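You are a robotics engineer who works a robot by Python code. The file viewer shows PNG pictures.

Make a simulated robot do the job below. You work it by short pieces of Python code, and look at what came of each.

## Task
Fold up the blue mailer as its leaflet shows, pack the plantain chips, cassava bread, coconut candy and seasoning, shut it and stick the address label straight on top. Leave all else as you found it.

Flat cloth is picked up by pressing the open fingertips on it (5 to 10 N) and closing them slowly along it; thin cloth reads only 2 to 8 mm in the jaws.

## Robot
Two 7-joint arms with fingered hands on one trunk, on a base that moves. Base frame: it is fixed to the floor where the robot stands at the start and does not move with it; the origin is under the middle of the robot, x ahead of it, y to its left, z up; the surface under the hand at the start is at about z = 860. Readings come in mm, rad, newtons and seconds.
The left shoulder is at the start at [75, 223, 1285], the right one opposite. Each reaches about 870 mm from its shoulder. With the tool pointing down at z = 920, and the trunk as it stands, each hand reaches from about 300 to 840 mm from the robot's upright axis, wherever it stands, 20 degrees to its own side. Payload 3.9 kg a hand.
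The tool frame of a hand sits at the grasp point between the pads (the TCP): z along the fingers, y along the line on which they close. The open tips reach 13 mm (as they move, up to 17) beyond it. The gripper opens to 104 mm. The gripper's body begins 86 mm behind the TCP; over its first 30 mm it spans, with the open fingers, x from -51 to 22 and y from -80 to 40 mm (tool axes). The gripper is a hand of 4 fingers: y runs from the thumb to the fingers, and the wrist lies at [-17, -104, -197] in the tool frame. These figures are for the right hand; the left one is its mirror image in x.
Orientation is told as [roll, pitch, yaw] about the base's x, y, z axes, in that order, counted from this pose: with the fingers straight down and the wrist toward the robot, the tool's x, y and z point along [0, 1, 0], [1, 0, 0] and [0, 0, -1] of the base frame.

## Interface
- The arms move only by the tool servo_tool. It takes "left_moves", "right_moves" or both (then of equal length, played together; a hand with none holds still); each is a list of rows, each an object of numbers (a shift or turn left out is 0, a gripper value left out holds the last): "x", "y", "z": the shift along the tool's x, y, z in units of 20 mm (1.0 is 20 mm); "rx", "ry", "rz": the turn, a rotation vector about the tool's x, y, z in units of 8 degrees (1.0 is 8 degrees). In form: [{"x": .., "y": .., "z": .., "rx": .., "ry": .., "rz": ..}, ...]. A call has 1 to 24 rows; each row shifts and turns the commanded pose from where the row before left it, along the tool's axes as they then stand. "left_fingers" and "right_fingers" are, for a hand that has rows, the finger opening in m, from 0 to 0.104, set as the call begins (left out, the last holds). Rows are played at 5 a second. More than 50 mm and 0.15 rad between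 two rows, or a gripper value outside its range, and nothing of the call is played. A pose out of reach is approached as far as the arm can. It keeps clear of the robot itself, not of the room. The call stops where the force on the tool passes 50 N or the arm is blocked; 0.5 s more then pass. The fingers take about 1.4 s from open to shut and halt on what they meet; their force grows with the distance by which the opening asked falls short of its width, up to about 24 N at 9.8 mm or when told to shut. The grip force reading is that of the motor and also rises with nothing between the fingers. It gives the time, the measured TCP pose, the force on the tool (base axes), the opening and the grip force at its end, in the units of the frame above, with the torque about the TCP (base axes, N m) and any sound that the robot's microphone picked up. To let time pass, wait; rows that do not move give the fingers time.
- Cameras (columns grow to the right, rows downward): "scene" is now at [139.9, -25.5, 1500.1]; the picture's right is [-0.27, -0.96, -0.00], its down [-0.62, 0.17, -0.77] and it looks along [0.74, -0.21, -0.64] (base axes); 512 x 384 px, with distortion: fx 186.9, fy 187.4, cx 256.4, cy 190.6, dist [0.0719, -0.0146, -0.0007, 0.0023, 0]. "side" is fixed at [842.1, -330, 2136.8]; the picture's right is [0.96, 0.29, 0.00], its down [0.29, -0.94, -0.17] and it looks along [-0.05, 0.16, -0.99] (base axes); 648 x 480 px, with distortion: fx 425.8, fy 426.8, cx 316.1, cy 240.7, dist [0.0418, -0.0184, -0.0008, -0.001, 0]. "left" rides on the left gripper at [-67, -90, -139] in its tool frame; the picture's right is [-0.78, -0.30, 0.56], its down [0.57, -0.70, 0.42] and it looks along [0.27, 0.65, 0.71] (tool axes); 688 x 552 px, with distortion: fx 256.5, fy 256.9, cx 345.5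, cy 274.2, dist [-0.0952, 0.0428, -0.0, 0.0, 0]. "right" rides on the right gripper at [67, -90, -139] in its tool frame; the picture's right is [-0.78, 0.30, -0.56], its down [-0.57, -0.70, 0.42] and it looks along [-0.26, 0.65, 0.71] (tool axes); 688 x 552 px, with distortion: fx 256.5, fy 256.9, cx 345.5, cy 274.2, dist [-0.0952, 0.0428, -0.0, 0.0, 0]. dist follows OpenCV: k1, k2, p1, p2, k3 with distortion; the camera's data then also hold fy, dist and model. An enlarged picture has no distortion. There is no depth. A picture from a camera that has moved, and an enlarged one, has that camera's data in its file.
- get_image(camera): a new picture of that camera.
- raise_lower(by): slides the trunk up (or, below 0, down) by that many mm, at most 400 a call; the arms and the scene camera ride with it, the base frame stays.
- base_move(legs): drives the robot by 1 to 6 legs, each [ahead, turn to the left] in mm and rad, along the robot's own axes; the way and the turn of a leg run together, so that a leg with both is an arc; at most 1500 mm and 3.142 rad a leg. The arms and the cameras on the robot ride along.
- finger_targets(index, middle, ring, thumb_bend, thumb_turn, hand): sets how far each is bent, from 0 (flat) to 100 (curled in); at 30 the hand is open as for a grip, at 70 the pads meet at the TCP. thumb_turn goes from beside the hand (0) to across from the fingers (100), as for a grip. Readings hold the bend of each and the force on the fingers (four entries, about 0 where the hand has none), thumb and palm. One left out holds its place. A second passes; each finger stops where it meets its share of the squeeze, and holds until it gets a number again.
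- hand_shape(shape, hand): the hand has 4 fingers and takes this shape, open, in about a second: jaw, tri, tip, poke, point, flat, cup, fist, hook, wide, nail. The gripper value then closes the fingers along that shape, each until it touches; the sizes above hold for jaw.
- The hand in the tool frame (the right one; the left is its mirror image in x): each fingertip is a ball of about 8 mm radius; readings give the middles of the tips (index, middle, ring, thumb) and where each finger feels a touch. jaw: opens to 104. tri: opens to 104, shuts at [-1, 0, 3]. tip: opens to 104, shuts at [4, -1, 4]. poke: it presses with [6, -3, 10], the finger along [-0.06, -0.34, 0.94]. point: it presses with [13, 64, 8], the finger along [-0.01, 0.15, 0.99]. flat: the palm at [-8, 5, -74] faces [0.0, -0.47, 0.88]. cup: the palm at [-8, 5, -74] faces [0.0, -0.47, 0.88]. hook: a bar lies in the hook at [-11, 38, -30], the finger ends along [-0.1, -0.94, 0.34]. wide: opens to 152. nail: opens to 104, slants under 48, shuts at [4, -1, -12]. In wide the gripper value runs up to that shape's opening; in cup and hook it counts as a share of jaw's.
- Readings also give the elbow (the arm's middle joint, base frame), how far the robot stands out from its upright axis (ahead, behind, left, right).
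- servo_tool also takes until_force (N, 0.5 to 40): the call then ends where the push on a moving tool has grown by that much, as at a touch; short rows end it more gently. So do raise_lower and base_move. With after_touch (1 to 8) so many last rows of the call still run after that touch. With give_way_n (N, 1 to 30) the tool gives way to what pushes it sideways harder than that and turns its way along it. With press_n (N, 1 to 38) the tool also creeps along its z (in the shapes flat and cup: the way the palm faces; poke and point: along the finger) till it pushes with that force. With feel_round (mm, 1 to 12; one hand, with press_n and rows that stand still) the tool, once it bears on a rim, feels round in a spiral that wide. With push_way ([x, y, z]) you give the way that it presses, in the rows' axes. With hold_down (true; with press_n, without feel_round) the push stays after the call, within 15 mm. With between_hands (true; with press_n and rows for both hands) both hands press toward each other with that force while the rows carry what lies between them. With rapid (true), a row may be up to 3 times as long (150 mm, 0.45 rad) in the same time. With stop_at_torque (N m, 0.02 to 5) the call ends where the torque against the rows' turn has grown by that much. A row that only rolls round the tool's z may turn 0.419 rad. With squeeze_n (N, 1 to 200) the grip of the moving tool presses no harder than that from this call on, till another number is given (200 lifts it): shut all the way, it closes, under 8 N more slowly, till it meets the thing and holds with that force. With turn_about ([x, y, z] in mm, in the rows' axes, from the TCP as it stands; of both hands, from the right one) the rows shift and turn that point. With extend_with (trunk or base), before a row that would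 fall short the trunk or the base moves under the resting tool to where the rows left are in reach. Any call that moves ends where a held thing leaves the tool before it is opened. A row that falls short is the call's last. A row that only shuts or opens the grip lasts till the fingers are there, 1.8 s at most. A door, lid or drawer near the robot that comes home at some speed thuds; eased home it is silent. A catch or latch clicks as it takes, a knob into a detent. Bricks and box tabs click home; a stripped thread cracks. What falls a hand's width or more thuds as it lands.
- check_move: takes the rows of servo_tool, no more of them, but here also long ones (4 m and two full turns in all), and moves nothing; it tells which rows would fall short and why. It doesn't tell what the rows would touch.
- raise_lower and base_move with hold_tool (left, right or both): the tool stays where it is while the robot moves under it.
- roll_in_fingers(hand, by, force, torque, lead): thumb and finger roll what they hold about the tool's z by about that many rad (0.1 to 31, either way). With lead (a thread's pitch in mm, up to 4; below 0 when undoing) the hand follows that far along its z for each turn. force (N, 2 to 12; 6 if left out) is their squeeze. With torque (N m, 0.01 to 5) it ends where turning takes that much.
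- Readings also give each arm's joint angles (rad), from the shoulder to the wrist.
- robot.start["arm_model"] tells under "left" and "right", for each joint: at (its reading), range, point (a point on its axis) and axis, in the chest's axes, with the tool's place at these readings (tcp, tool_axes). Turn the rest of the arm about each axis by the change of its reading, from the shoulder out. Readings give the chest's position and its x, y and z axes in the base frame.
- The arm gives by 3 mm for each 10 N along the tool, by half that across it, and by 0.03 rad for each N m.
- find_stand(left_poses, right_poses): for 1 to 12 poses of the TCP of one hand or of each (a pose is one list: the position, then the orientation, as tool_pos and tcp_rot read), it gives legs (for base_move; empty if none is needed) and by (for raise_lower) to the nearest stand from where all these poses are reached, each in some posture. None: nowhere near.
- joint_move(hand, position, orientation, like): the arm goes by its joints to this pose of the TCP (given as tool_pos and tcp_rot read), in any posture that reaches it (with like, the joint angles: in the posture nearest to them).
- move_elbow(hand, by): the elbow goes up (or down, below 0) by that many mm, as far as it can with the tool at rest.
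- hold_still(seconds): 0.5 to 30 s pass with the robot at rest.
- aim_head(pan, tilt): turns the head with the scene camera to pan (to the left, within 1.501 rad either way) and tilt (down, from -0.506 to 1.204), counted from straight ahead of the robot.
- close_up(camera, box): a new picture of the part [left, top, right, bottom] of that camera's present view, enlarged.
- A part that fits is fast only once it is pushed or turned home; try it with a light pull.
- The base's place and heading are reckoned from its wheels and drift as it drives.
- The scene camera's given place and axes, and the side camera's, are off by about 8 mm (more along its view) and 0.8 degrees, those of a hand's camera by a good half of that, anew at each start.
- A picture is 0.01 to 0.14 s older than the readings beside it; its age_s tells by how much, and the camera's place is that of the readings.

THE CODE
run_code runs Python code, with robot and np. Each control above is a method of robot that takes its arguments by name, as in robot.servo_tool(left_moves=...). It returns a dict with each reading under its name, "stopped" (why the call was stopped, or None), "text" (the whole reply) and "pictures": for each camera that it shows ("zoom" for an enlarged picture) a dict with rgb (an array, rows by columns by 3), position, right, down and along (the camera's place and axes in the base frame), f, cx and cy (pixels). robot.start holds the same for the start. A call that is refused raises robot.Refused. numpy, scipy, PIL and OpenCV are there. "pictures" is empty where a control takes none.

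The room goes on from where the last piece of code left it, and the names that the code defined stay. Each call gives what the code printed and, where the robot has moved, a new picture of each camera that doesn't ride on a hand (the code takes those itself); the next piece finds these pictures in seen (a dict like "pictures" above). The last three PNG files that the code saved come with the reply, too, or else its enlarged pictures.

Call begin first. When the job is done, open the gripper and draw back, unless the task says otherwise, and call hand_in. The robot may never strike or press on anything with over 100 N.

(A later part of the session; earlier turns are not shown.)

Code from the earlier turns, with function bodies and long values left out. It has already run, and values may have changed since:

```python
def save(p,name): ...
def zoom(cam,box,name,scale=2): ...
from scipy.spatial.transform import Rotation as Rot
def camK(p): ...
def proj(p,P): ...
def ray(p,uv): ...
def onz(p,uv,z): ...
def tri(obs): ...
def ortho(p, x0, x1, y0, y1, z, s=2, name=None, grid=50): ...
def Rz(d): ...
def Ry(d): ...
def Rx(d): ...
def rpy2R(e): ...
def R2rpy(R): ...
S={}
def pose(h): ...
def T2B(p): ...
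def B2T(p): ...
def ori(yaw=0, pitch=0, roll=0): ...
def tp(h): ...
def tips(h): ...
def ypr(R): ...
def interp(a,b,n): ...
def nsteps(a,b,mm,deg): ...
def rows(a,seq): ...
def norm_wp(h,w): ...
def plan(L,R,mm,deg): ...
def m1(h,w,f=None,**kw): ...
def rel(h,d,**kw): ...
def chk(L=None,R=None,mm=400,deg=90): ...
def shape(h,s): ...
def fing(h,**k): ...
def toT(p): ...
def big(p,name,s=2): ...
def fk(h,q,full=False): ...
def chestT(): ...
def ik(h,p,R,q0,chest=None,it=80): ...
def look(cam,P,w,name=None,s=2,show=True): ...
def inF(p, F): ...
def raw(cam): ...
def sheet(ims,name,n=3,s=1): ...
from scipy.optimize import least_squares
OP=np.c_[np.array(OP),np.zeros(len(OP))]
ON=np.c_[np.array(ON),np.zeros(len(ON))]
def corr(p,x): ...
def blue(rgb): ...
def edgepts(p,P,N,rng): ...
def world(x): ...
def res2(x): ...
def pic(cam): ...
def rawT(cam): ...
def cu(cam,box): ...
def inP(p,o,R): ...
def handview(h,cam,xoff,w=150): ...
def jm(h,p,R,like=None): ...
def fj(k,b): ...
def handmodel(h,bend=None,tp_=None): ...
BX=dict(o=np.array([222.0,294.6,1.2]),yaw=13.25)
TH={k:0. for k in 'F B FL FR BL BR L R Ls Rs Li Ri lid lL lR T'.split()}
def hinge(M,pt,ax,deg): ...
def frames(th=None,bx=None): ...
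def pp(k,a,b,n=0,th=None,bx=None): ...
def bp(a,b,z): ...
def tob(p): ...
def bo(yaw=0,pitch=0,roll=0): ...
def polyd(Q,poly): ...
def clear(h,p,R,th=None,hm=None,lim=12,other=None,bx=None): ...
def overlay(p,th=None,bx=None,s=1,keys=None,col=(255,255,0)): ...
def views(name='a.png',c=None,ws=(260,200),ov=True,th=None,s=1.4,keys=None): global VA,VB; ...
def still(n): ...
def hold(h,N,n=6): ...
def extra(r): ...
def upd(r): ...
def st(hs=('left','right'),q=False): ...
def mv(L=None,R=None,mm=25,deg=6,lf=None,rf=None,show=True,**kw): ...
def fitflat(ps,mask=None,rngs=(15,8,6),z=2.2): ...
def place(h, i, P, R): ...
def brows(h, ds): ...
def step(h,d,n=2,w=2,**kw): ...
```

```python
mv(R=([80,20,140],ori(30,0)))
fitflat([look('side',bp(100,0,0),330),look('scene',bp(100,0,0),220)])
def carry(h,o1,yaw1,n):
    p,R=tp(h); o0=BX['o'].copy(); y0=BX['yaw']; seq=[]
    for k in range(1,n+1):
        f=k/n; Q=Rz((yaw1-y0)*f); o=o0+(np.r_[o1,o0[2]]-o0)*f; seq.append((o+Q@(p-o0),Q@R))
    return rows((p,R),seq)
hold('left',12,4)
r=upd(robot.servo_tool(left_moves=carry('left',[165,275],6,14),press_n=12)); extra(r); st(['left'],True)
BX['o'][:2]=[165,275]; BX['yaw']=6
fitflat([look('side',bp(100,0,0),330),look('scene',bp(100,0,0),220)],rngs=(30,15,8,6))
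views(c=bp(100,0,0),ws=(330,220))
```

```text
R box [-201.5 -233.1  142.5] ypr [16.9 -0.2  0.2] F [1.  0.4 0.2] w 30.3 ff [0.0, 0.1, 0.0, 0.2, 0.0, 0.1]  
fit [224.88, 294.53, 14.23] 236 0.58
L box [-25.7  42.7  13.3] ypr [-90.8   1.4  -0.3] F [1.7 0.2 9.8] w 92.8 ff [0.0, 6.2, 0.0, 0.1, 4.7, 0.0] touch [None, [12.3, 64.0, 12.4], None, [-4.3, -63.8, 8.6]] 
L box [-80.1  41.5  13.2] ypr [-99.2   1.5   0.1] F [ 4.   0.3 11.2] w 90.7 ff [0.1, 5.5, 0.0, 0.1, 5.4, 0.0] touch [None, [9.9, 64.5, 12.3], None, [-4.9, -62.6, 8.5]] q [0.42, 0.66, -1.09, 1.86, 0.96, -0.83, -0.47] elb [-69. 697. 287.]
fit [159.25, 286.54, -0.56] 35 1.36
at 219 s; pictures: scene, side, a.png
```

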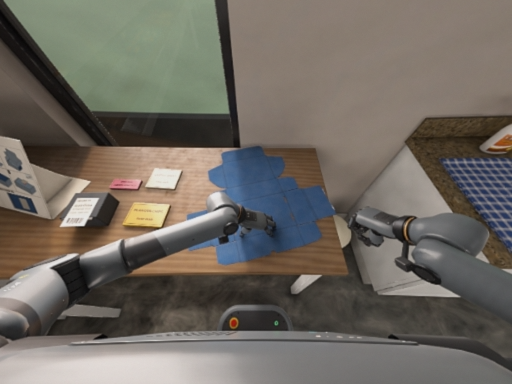

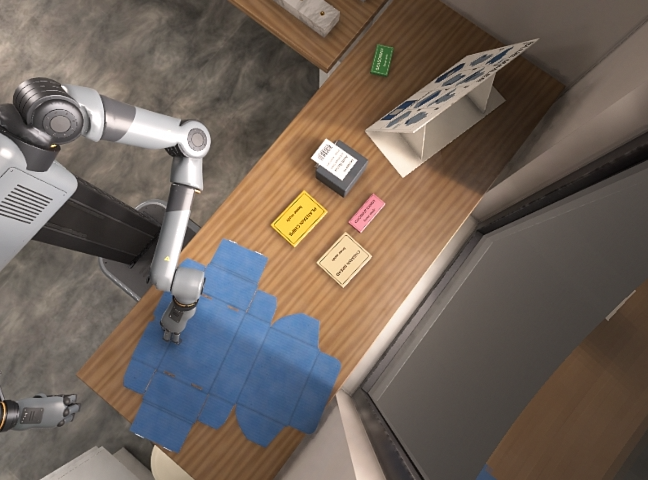

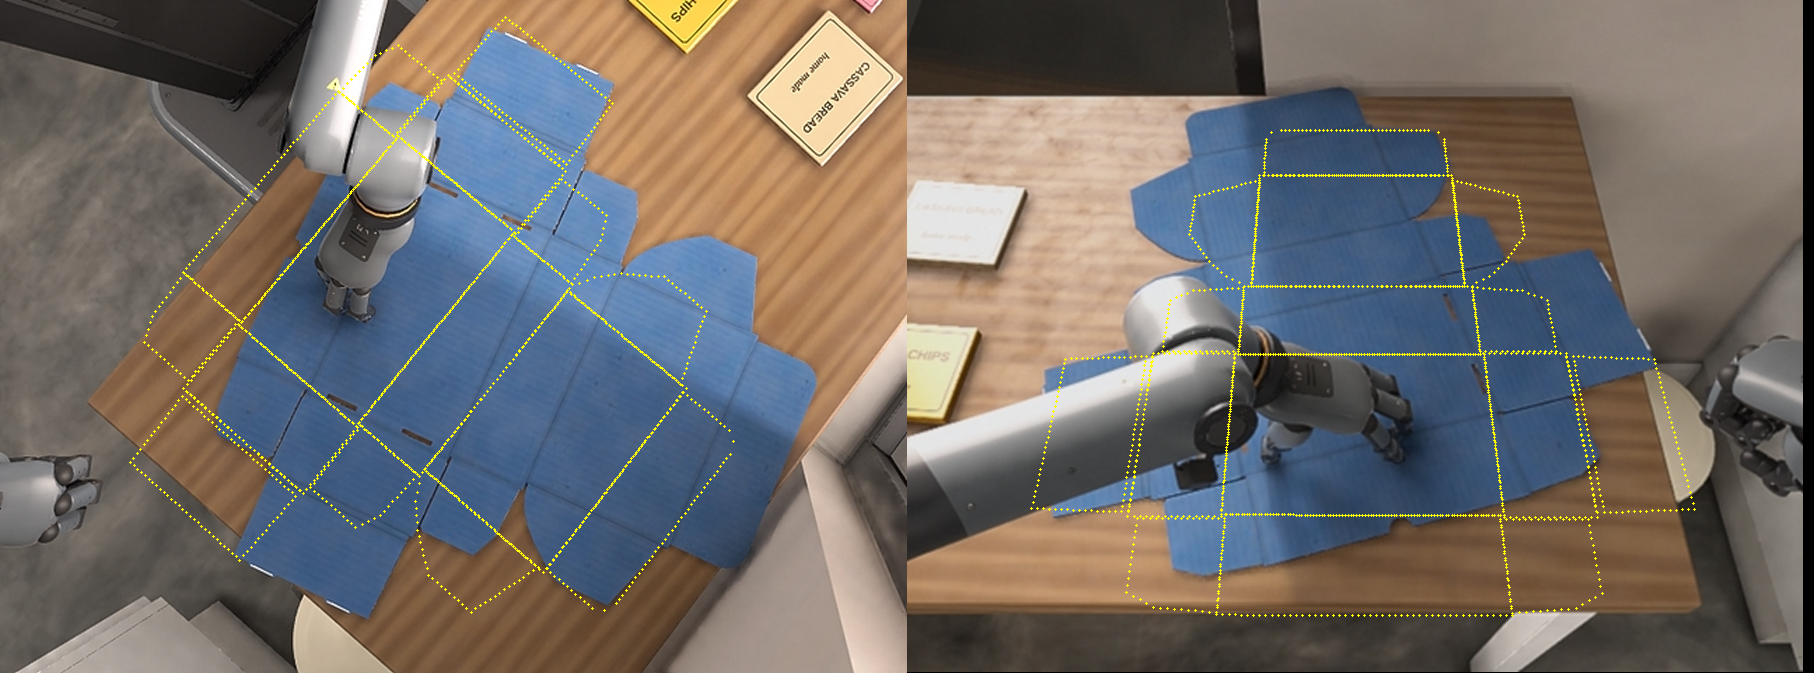

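```python
BX['o'][:2]=[224.9,294.5]; BX['yaw']=14.2
rel('left',[0,0,45]); shape('left','wide'); upd(robot.hold_still(seconds=1)); print(S['left_fingertips'],S['left_bend'])
fitflat([look('side',bp(100,0,0),330),look('scene',bp(100,0,0),220)])
def level(h,yaw,idx=(0,1,3)):
    t=np.array(S[h+'_fingertips'])[list(idx)]; n=np.cross(t[1]-t[0],t[2]-t[0]); n*=np.sign(n[2])/np.linalg.norm(n)
    R=bo(yaw); ax=np.cross(n,[0,0,1.]); return R@Rot.from_rotvec(ax/max(np.linalg.norm(ax),1e-9)*np.arccos(n[2])).as_matrix(), t.mean(0)@n
R,d=level('left',-90,(0,2,3)); print(ypr(Rz(-BX['yaw'])@R),d, np.array(S['left_fingertips'])@R.T)
mv(L=(bp(0,10,d+16),R)); hold('left',12,10); print(tob(tips('left')))
```

```text
L box [-83.5  43.4  53.9] ypr [-99.3   1.1  -0.2] F [-0.7 -0.7  0.1] w 95.8 ff [0.0, 0.0, 0.0, 0.0, 0.0, 0.0]  
[[-14.8, 82.0, -14.1], [11.4, 83.7, -13.0], [37.6, 83.0, -16.7], [-0.4, -83.5, -14.0]] [14.0, 16.0, 13.0, 0.0, 96.0]
fit [224.58, 294.52, 14.24] 238 0.51
[-90.   -0.3  -2.8] -14.412234371486674 [[  6.5 -83.   14.4]
 [ 32.2 -78.2  12. ]
 [ 57.6 -71.1  14.4]
 [-20.2  80.9  14.4]]
L box [ 0.3 10.5 -0.7] ypr [-89.8  -0.4  -3. ] F [ 0.8  0.4 -0.7] w 151.5 ff [0.1, 0.0, 0.1, 0.0, 0.1, 0.1]  
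L box [ 0.9  9.4 -4.6] ypr [-89.8   0.9  -2.2] F [-0.5  3.8 14. ] w 152.1 ff [0.0, 9.6, 0.0, 0.1, 4.3, 0.0] touch [None, [16.3, 89.2, -6.1], None, [0.3, -84.5, -8.4]] 
[[-13.  -72.4  11.3]
 [ 13.  -73.5  11. ]
 [ 39.5 -73.2  11.9]
 [  1.   93.7   8.7]]
at 228 s; pictures: scene, side, 295_zoom.png, 298_zoom.png
```

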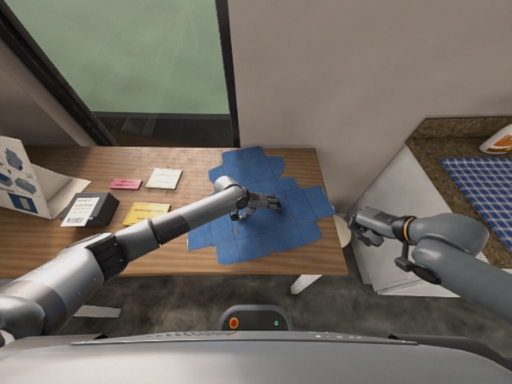

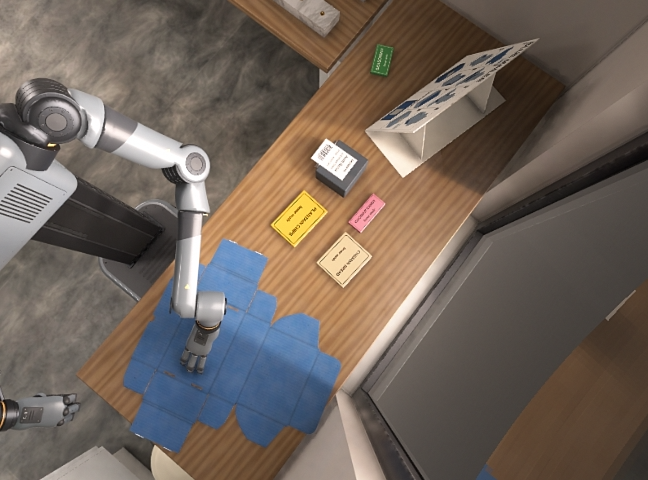

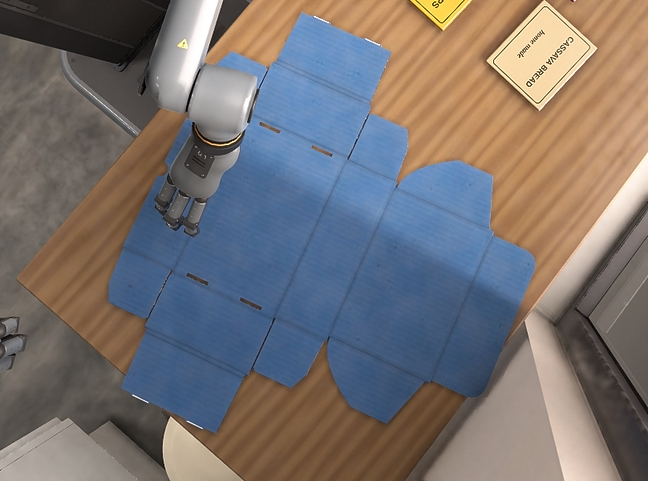

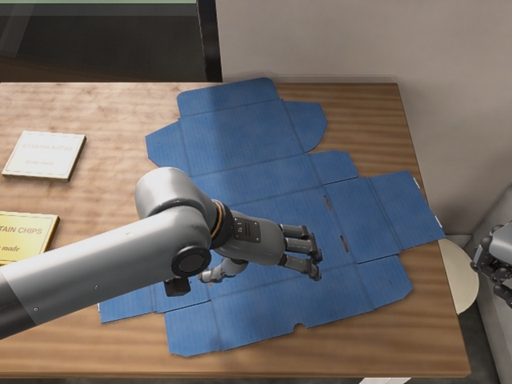

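```python
def fitnow(rngs=(25,15,8,6),mask=None): fitflat([look('side',bp(100,0,0),330),look('scene',bp(100,0,0),220)],rngs=rngs,mask=mask)
r=upd(robot.servo_tool(left_moves=carry('left',[190,285],10,10),press_n=10)); extra(r); st(['left'],True)
BX['o'][:2]=[190,285]; BX['yaw']=10
fitnow()
views(c=bp(100,0,0),ws=(330,220))
```

```text
L box [-33.7   8.6  -2.3] ypr [-93.6   0.6  -2.6] F [ 3.4 -0.6  8.7] w 152.1 ff [0.0, 6.5, 0.0, 0.0, 1.9, 0.0] touch [None, [16.5, 87.3, -5.6], None, [0.1, -84.9, -7.2]] q [0.52, 0.51, -1.07, 1.6, 1.03, -0.82, -0.46] elb [-35. 655. 283.]
fit [221.4, 294.05, 14.36] 239 0.5
at 230 s; pictures: scene, side, a.png
```

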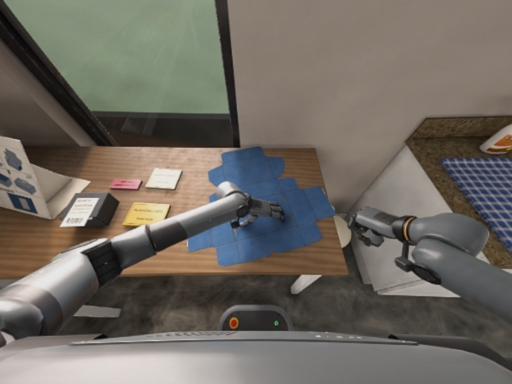

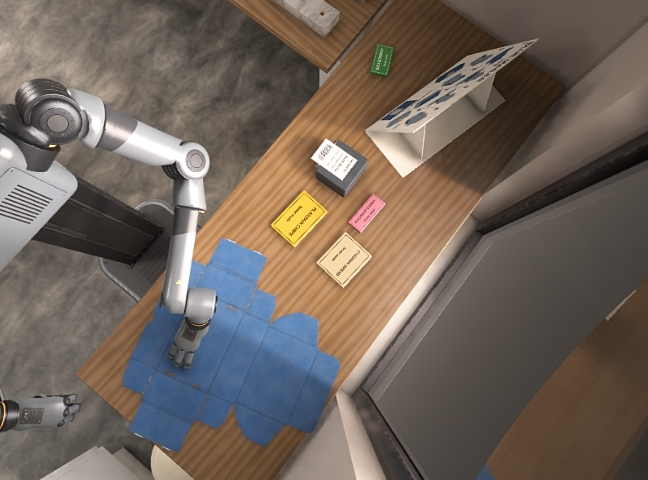

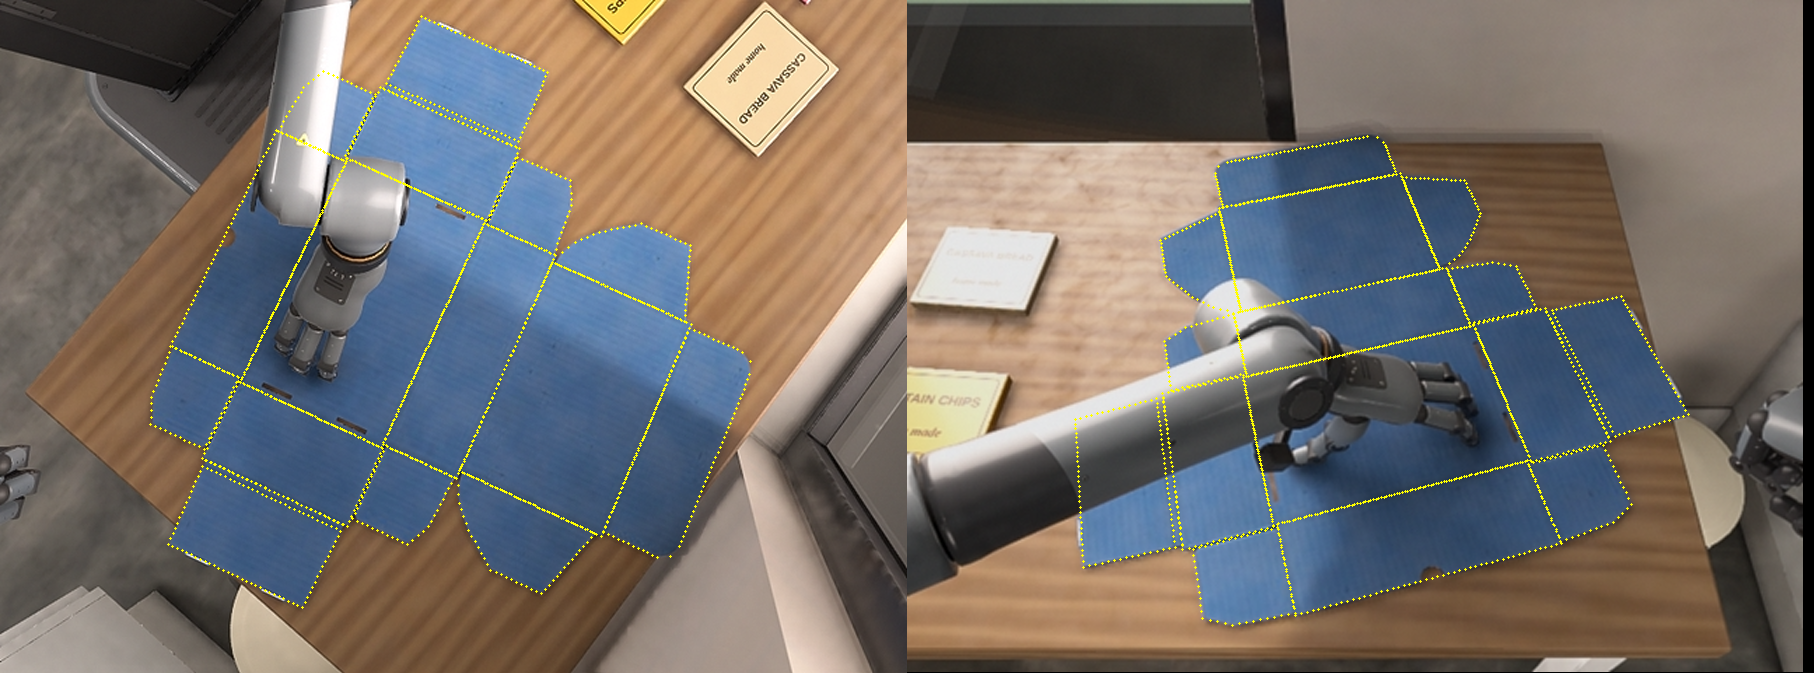

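```python
rel('left',[0,0,70],show=False)
for h in('left','right'):
    shape(h,'flat'); upd(robot.hold_still(seconds=1)); print(S[h+'_fingertips'],S[h+'_bend'])
RL=ori(-25,20);RR=ori(35,20)
mv(L=place('left',1,bp(30,150,50),RL),R=place('right',1,bp(30,-150,50),RR))
for h,R,b in(('left',RL,150),('right',RR,-150)):
    print(clear(h,*place(h,1,bp(30,b,10),R),lim=30))
    m1(h,place(h,1,bp(30,b,18),R),show=False)
    m1(h,place(h,1,bp(30,b,2),R),mm=2,until_force=3,show=False); step(h,[0,0,-2]); st([h],True); print(S[h+'_fingertips'],tob(tips(h))[:,2])
```

```text
[[-16.9, 95.2, -24.0], [10.2, 104.6, -18.4], [38.3, 97.8, -23.4], [-41.5, 56.2, -46.8]] [0.0, 0.0, 0.0, 70.0, 1.0]
[[15.6, 95.3, -24.3], [-11.4, 106.5, -18.0], [-38.9, 97.1, -23.1], [41.5, 55.4, -47.4]] [1.0, 0.0, 0.0, 33.0, 0.0]
L box [-47.1 199.7   6.5] ypr [-39.3  20.1   0.2] F [-0.3 -0.1 -0.2] w 95.9 ff [0.0, 0.0, 0.0, 0.0, 0.0, 0.0]  
R box [ -62.8 -172.7   -3.3] ypr [20.9 20.1 -0.4] F [-0.2 -0.4 -0.4] w 0.0 ff [0.0, 0.1, 0.1, 0.0, 0.0, 0.1]  
floor:idx3 9, FL:th1 21, L:mid3 -0, Ls:th1 21, Li:th1 21, table:mid3 2
L box [-43.8 200.6 -46.8] ypr [-39.4  20.3   0.3] F [-0.9  0.2  2.5] w 95.9 ff [0.7, 1.6, 0.3, 0.0, 0.0, 0.0] touch [[-16.7, 93.7, -17.3], [11.3, 104.5, -14.2], [39.1, 94.9, -16.9], None] q [-0.47, 0.38, -0.52, 1.78, -0.02, -0.18, 0.13] elb [-320.  641.  252.]
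[[-16.9, 96.0, -25.4], [12.1, 108.1, -19.7], [38.3, 97.8, -23.4], [-41.5, 56.2, -46.8]] [10.3  9.3  9.4 16.4]
floor:idx3 -2, F:th2 23, FR:th1 14, R:idx2 -4, Rs:ring3 22, Ri:palm 28, table:idx2 -1
  >> stopped in row 8 (right hand): touch
R box [ -62.2 -170.9  -46.3] ypr [20.5 20.5  0.1] F [-1.2 -0.6  2.5] w 0.0 ff [0.5, 1.2, 0.6, 0.0, 0.1, 0.0] touch [[16.8, 93.0, -17.2], [-11.3, 103.4, -13.9], [-38.5, 95.2, -17.8], None] q [-0.05, 0.83, -0.75, 1.65, 0.68, -0.06, -0.06] elb [-199.  -95.  292.]
[[17.7, 96.0, -24.9], [-10.8, 106.3, -20.4], [-39.4, 96.6, -24.4], [41.3, 56.4, -46.8]] [10.6 10.  10.3 17.3]
at 246 s; pictures: scene, side
```

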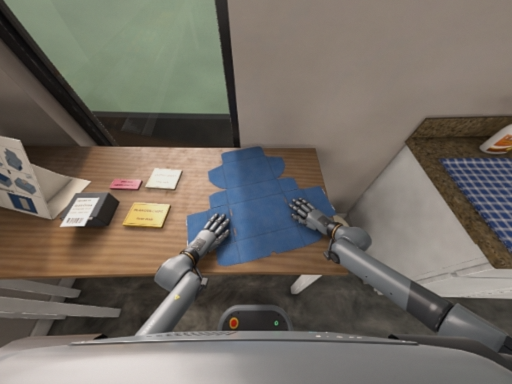

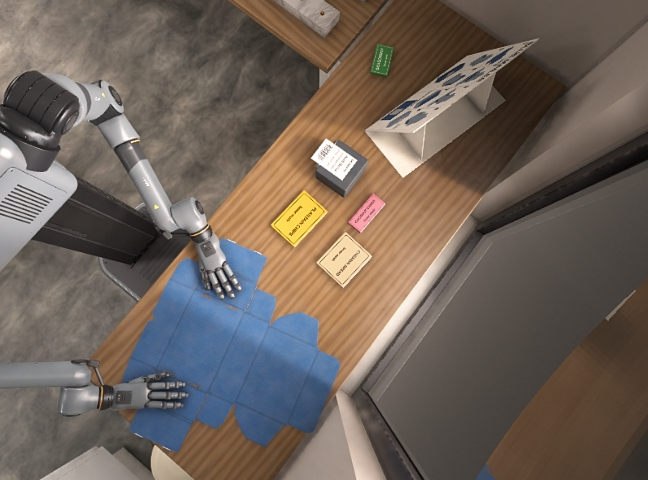

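```python
def drag(o1,yaw1,n,dz=0):
    a={}
    for h in('left','right'):
        p,R=tp(h); t=tips(h)[1]; d=(np.r_[o1,BX['o'][2]]+Rz(yaw1-BX['yaw'])@(t-BX['o']))-t
        a[h+'_moves']=rows((p,R),[(p+[0,0,dz],R)]+[(p+[0,0,dz]+d*k/n,R) for k in range(1,n+1)])
    r=upd(robot.servo_tool(**a)); extra(r); BX['o'][:2]=o1; BX['yaw']=yaw1; st(q=True)
drag([170,280],7,10,-2); fitnow()
```

```text
L box [-50.  190.  -47.3] ypr [-32.   21.1   0.3] F [ 1.2 -0.2  3.8] w 0.0 ff [2.0, 2.0, 0.1, 0.0, 0.1, 0.0] touch [[-15.6, 92.8, -16.8], [10.7, 103.8, -13.8], None, None] q [-0.57, 0.34, -0.52, 1.81, -0.07, -0.14, 0.1] elb [-346.  624.  260.]
R box [ -59.3 -183.2  -48.1] ypr [28.  20.9  0. ] F [0.3 0.2 4.3] w 0.0 ff [1.3, 2.8, 0.1, 0.1, 0.0, 0.0] touch [[16.8, 93.6, -18.0], [-10.2, 103.6, -14.1], None, None] q [-0.26, 0.91, -0.69, 1.77, 0.63, 0.03, -0.08] elb [-254. -109.  312.]
fit [195.59, 284.96, 11.49] 251 0.44
at 249 s; pictures: scene, side, 332_zoom.png, 335_zoom.png
```

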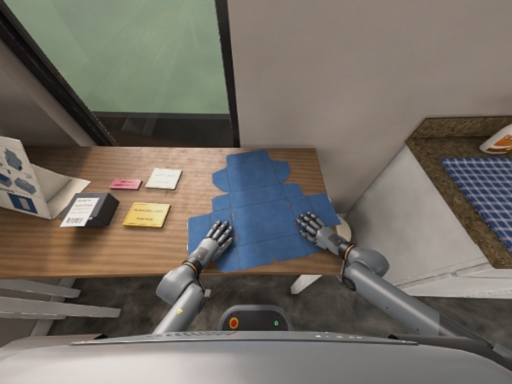

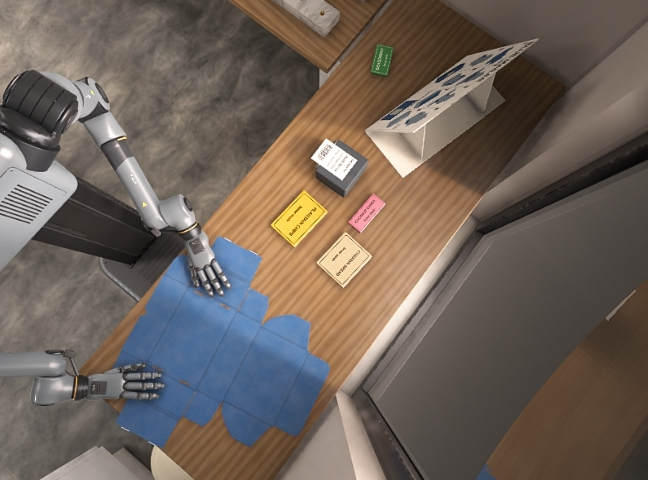

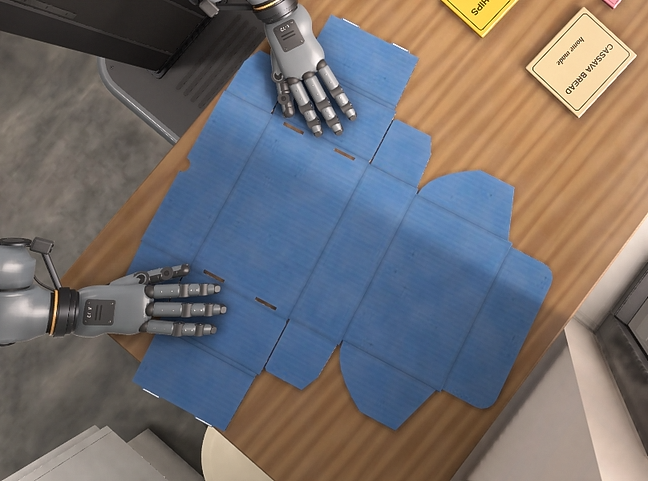

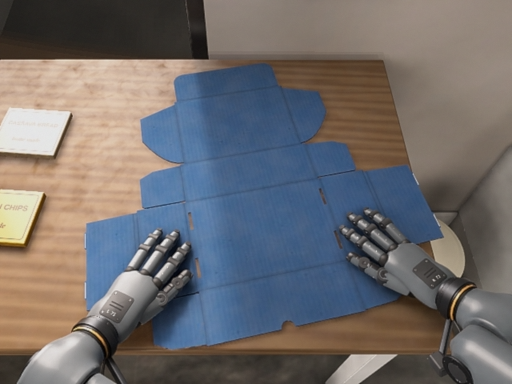

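```python
def regrab(a=55,b=160,dz=-6,RL=ori(-35,18),RR=ori(35,18)):
    mv(L=(tp('left')[0]+[0,0,25],None),R=(tp('right')[0]+[0,0,25],None),show=False)
    mv(L=place('left',1,bp(a,b,22),RL),R=place('right',1,bp(a,-b,22),RR),show=False)
    mv(L=place('left',1,bp(a,b,10+dz),RL),R=place('right',1,bp(a,-b,10+dz),RR),mm=4)
regrab(dz=-8)
drag([150,270],4,16,0); fitnow()
```

```text
L box [-17.5 219.8 -44.3] ypr [-46.3  19.1   0.1] F [0.8 1.3 5.3] w 0.0 ff [2.8, 1.4, 0.5, 0.0, 0.0, 0.1] touch [[-16.5, 93.4, -19.1], [10.9, 105.2, -15.1], [39.4, 95.2, -18.1], None] 
R box [ -31.8 -186.5  -39.8] ypr [23.5 18.2  0.1] F [-0.9 -0.   0.4] w 0.0 ff [0.0, 0.1, 0.0, 0.0, 0.0, 0.0]  
L box [-22.7 209.9 -44.3] ypr [-38.8  19.3   0.2] F [1.5 1.7 4.3] w 95.9 ff [0.5, 4.2, 0.0, 0.0, 0.0, 0.1] touch [[-17.2, 92.6, -18.7], [11.1, 104.1, -13.9], None, None] q [-0.4, 0.63, -0.64, 1.82, 0.12, -0.14, 0.15] elb [-291.  704.  271.]
R box [ -27.  -198.6  -39.1] ypr [31.  18.2  0.1] F [-0.1 -0.4 -0.1] w 0.0 ff [0.0, 0.1, 0.0, 0.1, 0.0, 0.0]  q [-0.25, 0.98, -0.7, 1.79, 0.65, -0.01, -0.04] elb [-247. -124.  328.]
fit [189.86, 276.35, 13.5] 238 0.42
at 257 s; pictures: scene, side, 343_zoom.png, 346_zoom.png
```

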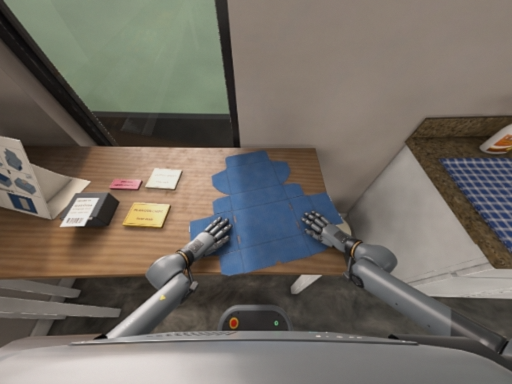

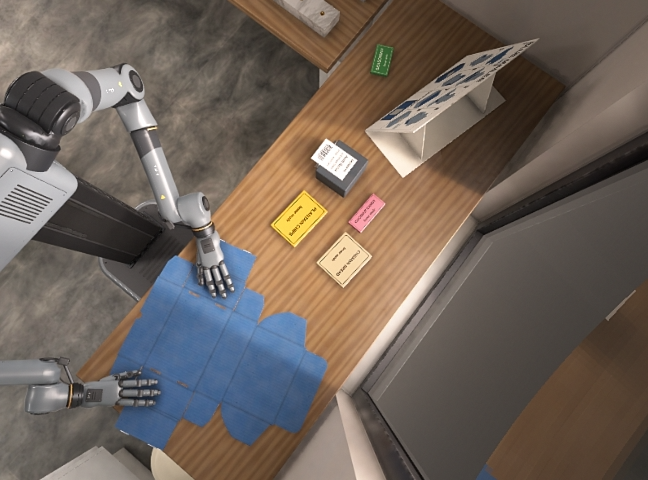

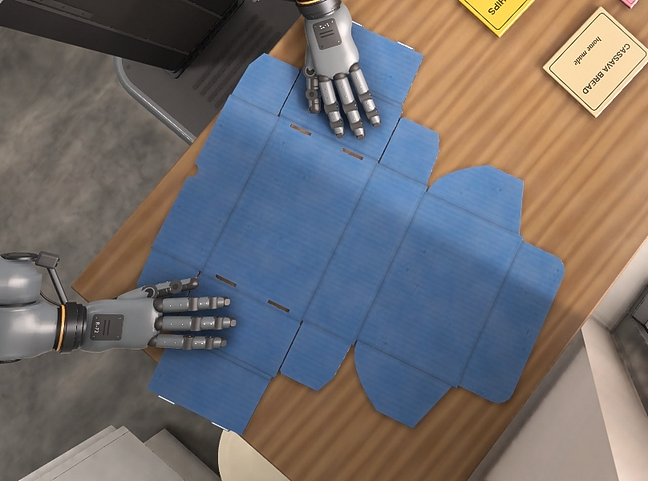

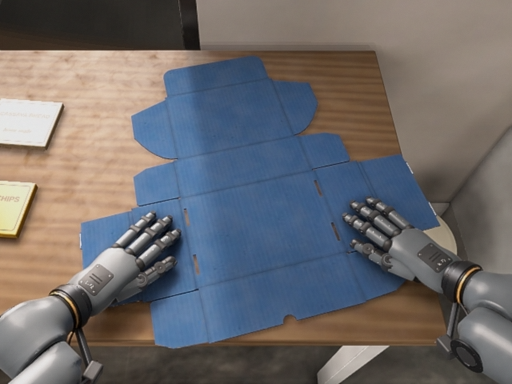

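```python
print(S['right_fingertips'],S['left_fingertips'])
mv(L=(tp('left')[0]+[0,0,80],None),R=(tp('right')[0]+[0,0,80],None),show=False)
for h in('left','right'): shape(h,'nail')
mv(L=(bp(70,235,50),bo(-15,-8)),R=(bp(70,-232,50),bo(0,-8)),lf=44,rf=44)
upd(robot.hold_still(seconds=0.5))
print(S['right_fingertips'],S['left_fingertips'])
for h,b in(('left',240),('right',-225)):
    R=tp(h)[1]; print(bp(98,b,0), clear(h,*place(h,0,bp(98,b,10),R),lim=30))
    m1(h,place(h,0,bp(98,b,18),R),show=False)
    m1(h,place(h,0,bp(98,b,2),R),mm=2,until_force=2,show=False); st([h],True); print(tob(tips(h)))
```

```text
[[17.4, 95.6, -23.6], [-11.3, 105.5, -19.7], [-39.1, 96.4, -23.5], [41.3, 56.4, -46.8]] [[-17.5, 95.0, -24.3], [11.6, 106.4, -18.7], [38.6, 98.1, -25.0], [-41.5, 56.2, -46.8]]
L box [ 69.3 235.9  48.1] ypr [-15.   -8.3   0.1] F [ 0.  -0.1  0.1] w 43.8 ff [0.0, 0.1, 0.0, 0.0, 0.0, 0.0]  
R box [  70.9 -230.9   49.3] ypr [ 0.  -8.1 -0. ] F [-0.1 -0.4 -0.1] w 43.7 ff [0.1, 0.0, 0.0, 0.0, 0.1, 0.0]  
[[9.2, 28.0, -11.9], [-10.5, -4.2, -45.8], [-29.5, -7.6, -54.6], [-0.4, -31.2, -12.5]] [[-10.5, 28.9, -12.2], [11.4, -3.2, -46.5], [29.8, -7.1, -54.1], [-1.7, -30.5, -13.1]]
[229.1 532.6   0. ] L:idx2 25, Ls:idx2 20, Li:idx2 4, table:idx2 -3
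  >> stopped in row 9 (left hand): touch
L box [ 70.8 256.    0.1] ypr [-15.   -8.1   0. ] F [0.  1.3 1. ] w 43.8 ff [1.5, 0.0, 0.0, 0.0, 0.0, 0.0] touch [[-9.9, 28.3, -4.1], None, None, None] q [-0.1, 0.45, -0.47, 1.84, 0.1, -1.09, 0.56] elb [-208.  665.  233.]
[[ 95.7 238.9   7.6]
 [ 77.1 266.1  46.6]
 [ 79.2 284.6  54.7]
 [ 43.  261.7  17.4]]
[337.7  80.5   0. ] BR:idx2 15, R:idx2 9, Rs:idx2 7, Ri:idx2 4, table:idx2 -3
  >> stopped in row 9 (right hand): touch
R box [  68.1 -234.9   -0.5] ypr [ 0. -8.  0.] F [-0.4  0.9  1.4] w 43.5 ff [1.4, 0.0, 0.1, 0.1, 0.0, 0.1] touch [[9.7, 28.9, -3.9], None, None, None] q [0.32, 0.65, -0.61, 1.45, 0.58, -0.9, 0.31] elb [-93. -50. 283.]
[[  97.  -225.     7.1]
 [  70.2 -245.4   45.4]
 [  68.1 -264.4   54.6]
 [  38.9 -235.3   16.2]]
at 271 s; pictures: scene, side
```

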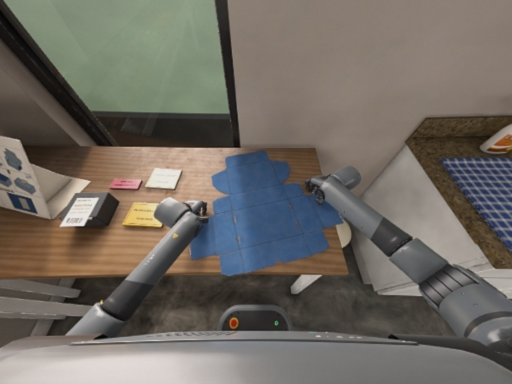

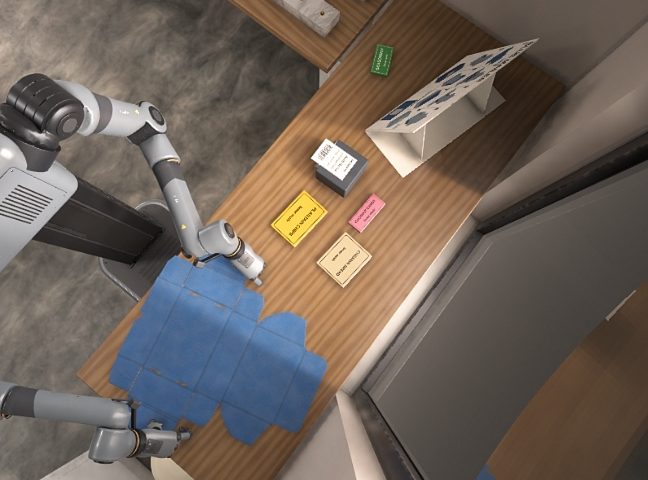

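```python
def pull(o1,yaw1,pts,mm=6):
    W={}
    for h,(a,b) in pts.items():
        p,R=tp(h); t=tips(h)[0]; A=bp(a,b,0); Bq=np.r_[o1,0]+Rz(yaw1)@[a,b,0]
        W[h]=[(p+(A-t)*[1,1,0],R),(p+(Bq-t)*[1,1,0],R)]
    mv(L=W.get('left'),R=W.get('right'),mm=mm); BX['o'][:2]=o1; BX['yaw']=yaw1
pull([112,270],0,{'left':(83,240),'right':(83.5,-225)})
fitnow(); views(c=bp(100,0,0),ws=(330,220))
```

```text
L box [ 33.6 242.4   0.8] ypr [-15.   -8.3   0. ] F [-0.4  0.6  0. ] w 43.6 ff [0.4, 0.0, 0.0, 0.0, 0.0, 0.1]  
R box [ -76.1 -236.8   -0.1] ypr [ 0. -8.  0.] F [1.2 0.4 1.2] w 43.6 ff [1.5, 0.1, 0.0, 0.0, 0.1, 0.1] touch [[11.5, 27.9, -3.9], None, None, None] 
fit [112.55, 276.08, 0.13] 181 0.42
at 277 s; pictures: scene, side, a.png
```

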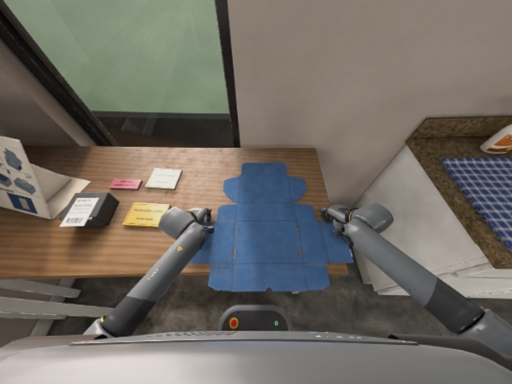

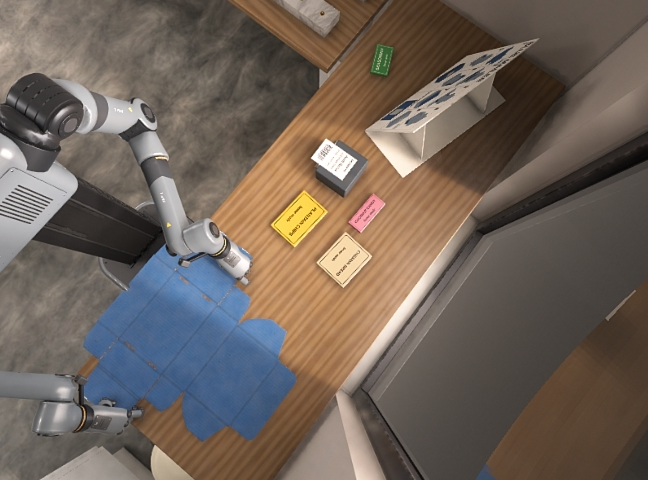

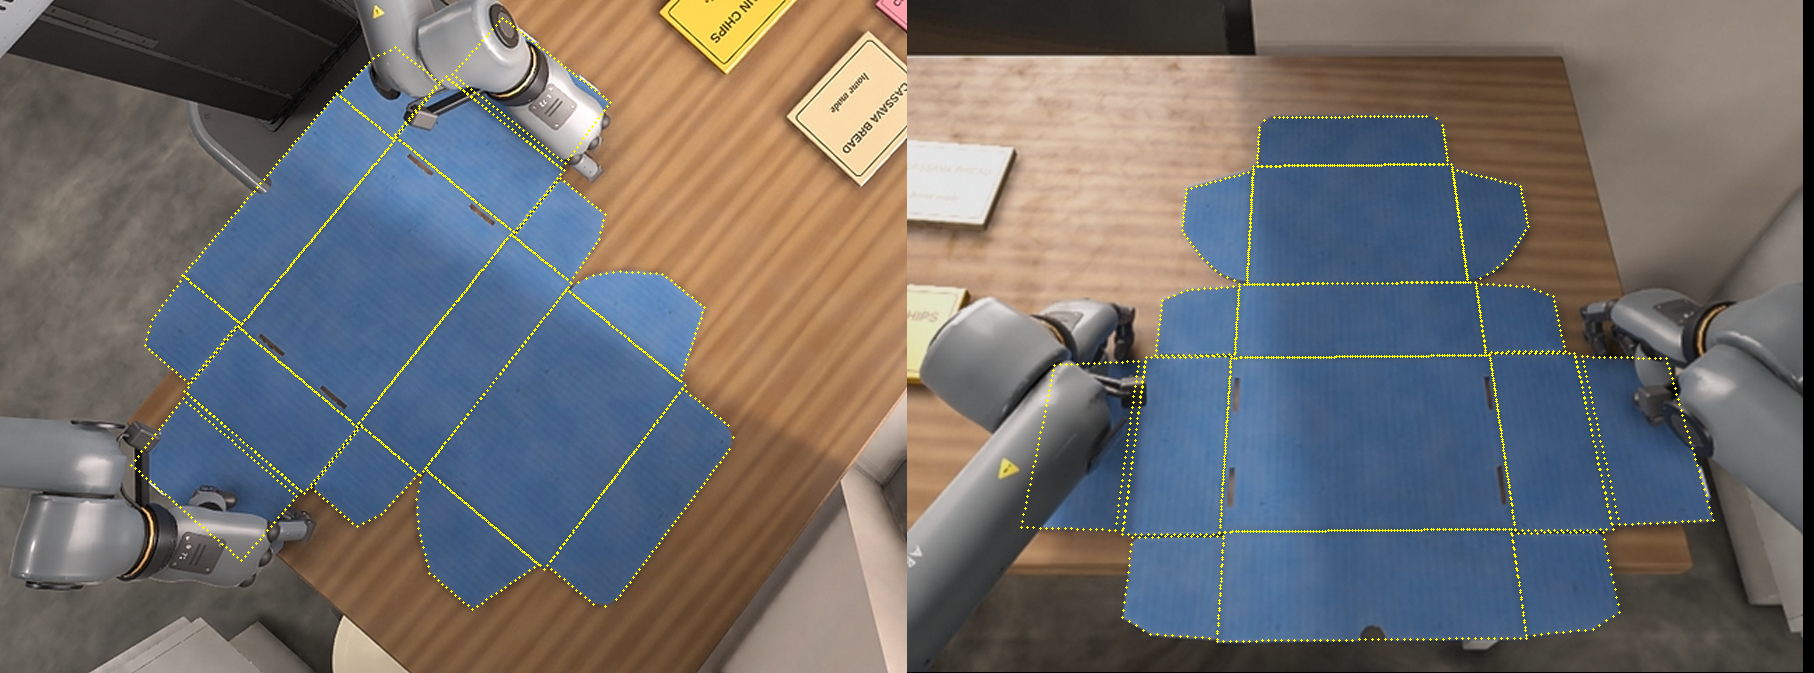

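```python
mv(L=(tp('left')[0]+[10,0,110],None),R=(tp('right')[0]+[10,0,110],None),show=False)
r=upd(robot.base_move(legs=[[-90,0]])); extra(r); print(S['robot x, y, heading'],chestT()[0])
upd(robot.aim_head(pan=-0.1,tilt=0.85))
o0=BX['o'].copy()
for ps in (['side'],['scene'],['left','right']):
    fitflat([look(c,bp(100,0,0),{'side':330,'scene':220}[c]) if c in('side','scene') else pic(c) for c in ps],rngs=(10,6))
```

```text
[16.7, -258.4, -0.369] [-360.8  329.4  502.5]
fit [112.41, 276.58, 0.01] 94 0.25
fit [112.48, 276.46, 0.03] 129 0.58
fit [112.71, 276.92, -0.02] 128 0.43
at 281 s; pictures: scene, side, 378_zoom.png, 381_zoom.png
```

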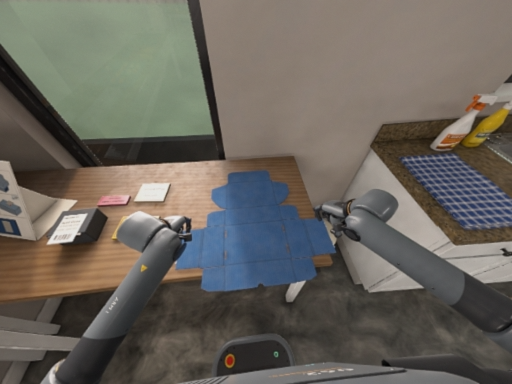

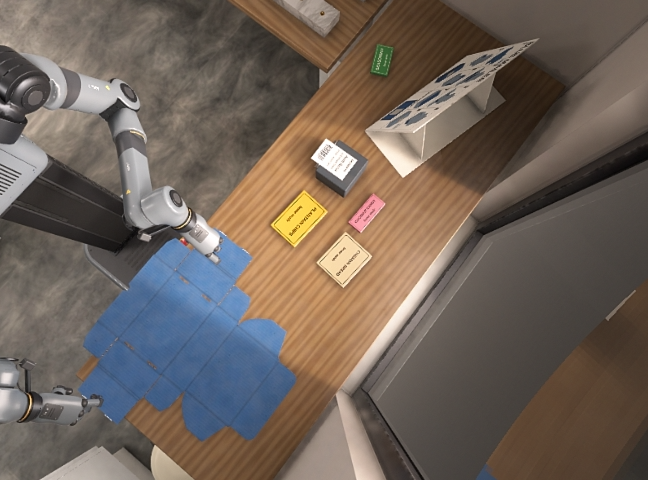

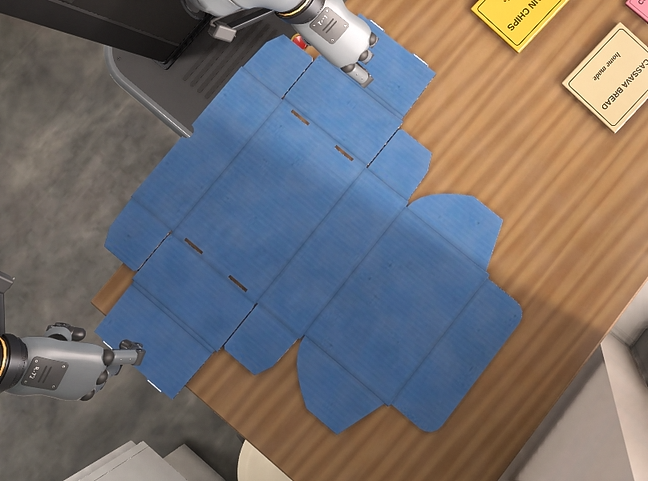

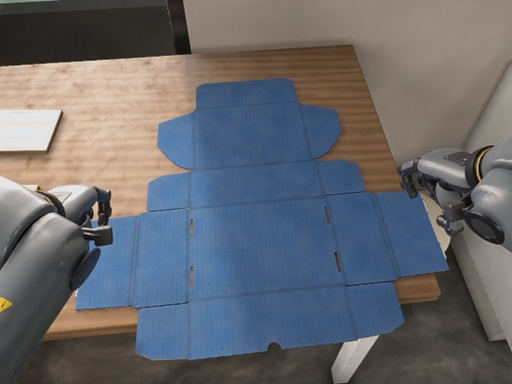

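```python
BX['o'][:2]=[112.5,276.6]; BX['yaw']=0.0
shape('left','jaw')
mv(L=(bp(-5,45,60),bo(-90,2.5,0)),lf=104,show=False); mv(L=(bp(-5,45,19),None),mm=8,show=False); hold('left',16,10)
mv(R=(bp(-200,-85,90),bo(0,0)),rf=16); fing('right',index=100); fing('right',index=100); print(S['right_fingertips'],S['right_bend'])
def wallF(phi,r,b,off=9.5): return pp('F',-81.5-r,b,-off,th={'F':phi})
for phi in(-8,0,20,45,70,90,110,130,145):
    R=bo(0,0 if phi<95 else -(phi-95)*0.4); w=place('right',3,wallF(phi,70,-80),R); print(phi,clear('right',*w,th={'F':max(phi,0)},other=True),'|',clear('left',*tp('left'),th={'F':max(phi,0)}), np.round(ik('right',*w,S['right_joint angles'])[1:],2).tolist())
```

```text
L box [-5.8 43.9 11.8] ypr [-90.1   2.3   0.7] F [-2.1  2.1 16.2] w 103.2 ff [0.0, 6.7, 0.1, 0.0, 9.5, 0.1] touch [None, [8.3, 63.0, 12.2], None, [0.4, -61.4, 7.3]] 
R box [-198.4  -83.5   89.9] ypr [ 0.3 -0.  -0.3] F [ 0.1  0.  -0.2] w 16.4 ff [0.0, 0.0, 0.0, 0.1, 0.0, 0.0]  
[[6.9, -9.8, -52.6], [-10.5, -4.2, -45.8], [-29.5, -7.6, -54.6], [-0.6, -17.2, -13.7]] [97.0, 93.0, 95.0, 50.0, 100.0]
-8 F:mid1 -9, FR:ring1 0, table:idx1 -10 | floor:th3 1, table:th3 3 [0.0, 0.0, 0.57]
0 F:idx1 -2, FR:ring1 5, table:idx1 0 | floor:th3 1, table:th3 3 [0.0, 0.0, 0.53]
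20 F:th3 0, FR:ring2 10 | floor:th3 1, table:th3 3 [0.0, 0.0, 0.45]
45 F:th3 0, FR:ring2 10 | floor:th3 1, table:th3 3 [0.0, 0.0, 0.37]
70 F:th3 0, FR:ring2 7 | floor:th3 1, table:th3 3 [0.0, 0.0, 0.35]
90 F:mid2 -1, FR:ring2 6 | floor:th3 1, table:th3 3 [0.0, 0.0, 0.38]
110 F:mid2 -1, FR:ring2 8 | floor:th3 1, table:th3 3 [0.0, 0.0, 0.44]
130 F:th3 0, FR:ring2 10 | floor:th3 1, F:idx1 0, table:th3 3 [0.0, 0.0, 0.55]
145 F:th3 0, FR:ring2 12 | floor:th3 1, F:idx1 -9, table:th3 3 [0.0, 0.0, 0.6]
at 296 s; pictures: scene, side
```

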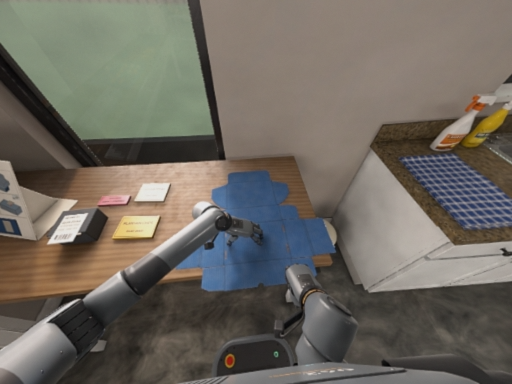

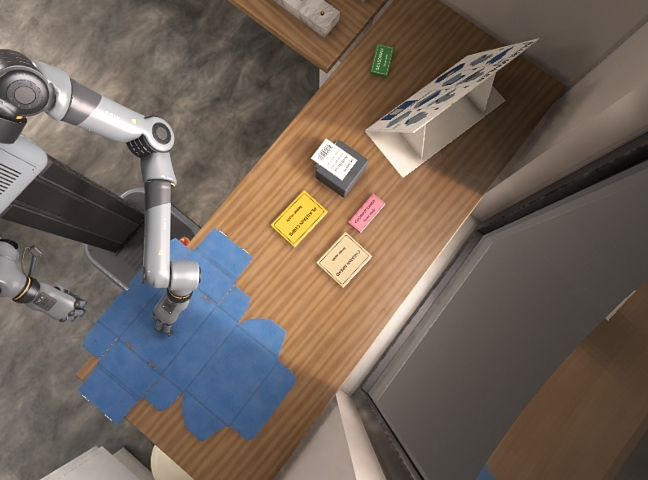

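```python
for k in range(3): fing('right',index=0,middle=0,ring=0)
print(S['right_fingertips'],S['right_bend'])
def wF(phi,r=68,b=-80): return place('right',3,wallF(phi,r,b),bo(0,np.interp(phi,[0,90,140],[15,5,-10])))
for phi in(-8,0,20,45,70,90,110,130):
    w=wF(phi); print(phi,clear('right',*w,th={'F':max(phi,0)},other=True), np.round(ik('right',*w,S['right_joint angles'])[1:],2).tolist())
w=wF(-6); mv(R=[(w[0]+[-35,0,60],w[1]),(w[0]+[-35,0,0],w[1]),w],mm=15)
for phi in(5,15,30,45):
    mv(R=wF(phi),mm=6,show=False); upd(robot.hold_still(seconds=0.6)); print(phi,end=' '); st(['right'])
TH['F']=45; views()
```

```text
[[11.9, 50.6, -6.3], [-10.9, 76.1, -6.7], [-36.6, 67.4, -10.1], [-0.6, -17.2, -13.7]] [41.0, 21.0, 26.0, 50.0, 100.0]
-8 floor:ring3 -9, F:idx2 -8, FR:ring3 12, R:ring3 1, table:idx2 -17 [0.0, 0.0, 0.69]
0 floor:idx3 -8, F:idx2 -8, R:ring3 4, table:idx2 -8 [0.0, 0.0, 0.65]
20 F:th3 0 [0.0, 0.0, 0.54]
45 F:th3 0 [0.0, 0.0, 0.43]
70 F:th3 0 [0.0, 0.0, 0.38]
90 F:th3 0 [0.0, 0.0, 0.39]
110 F:th3 0 [0.0, 0.0, 0.44]
130 F:th3 0 [0.0, 0.0, 0.52]
R box [-127.2  -81.5  -23.8] ypr [-0.2 15.   0.1] F [-0.8 -0.4 -0.1] w 98.9 ff [0.0, 0.0, 0.0, 0.0, 0.0, 0.0]  
5 R box [-131.6  -77.9  -12.2] ypr [-0.2 14.7  0.1] F [-0.4 -0.4 -1. ] w 99.0 ff [0.0, 0.0, 0.0, 0.0, 1.4, 0.0] touch [None, None, None, [-0.3, -20.1, -23.4]] 
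15 R box [-131.5  -80.6    0.1] ypr [ 0.3 13.2 -0. ] F [-0.4  0.5 -3.8] w 99.8 ff [0.1, 0.1, 0.0, 0.1, 2.7, 0.1] touch [None, None, None, [-0.4, -17.0, -18.7]] 
30 R box [-124.8  -80.9   17.5] ypr [ 0.1 11.8  0.1] F [-1.1 -2.1 -4.2] w 100.7 ff [0.1, 0.0, 0.1, 0.0, 4.8, 0.0] touch [None, None, None, [-0.7, -14.6, -16.0]] 
45 R box [-116.3  -78.8   35.7] ypr [-0.2 10.3  0.2] F [-0.8 -1.4 -5.3] w 100.9 ff [0.0, 0.0, 0.0, 0.0, 4.4, 0.0] touch [None, None, None, [-0.3, -12.2, -14.8]]
at 313 s; pictures: scene, side, a.png
```

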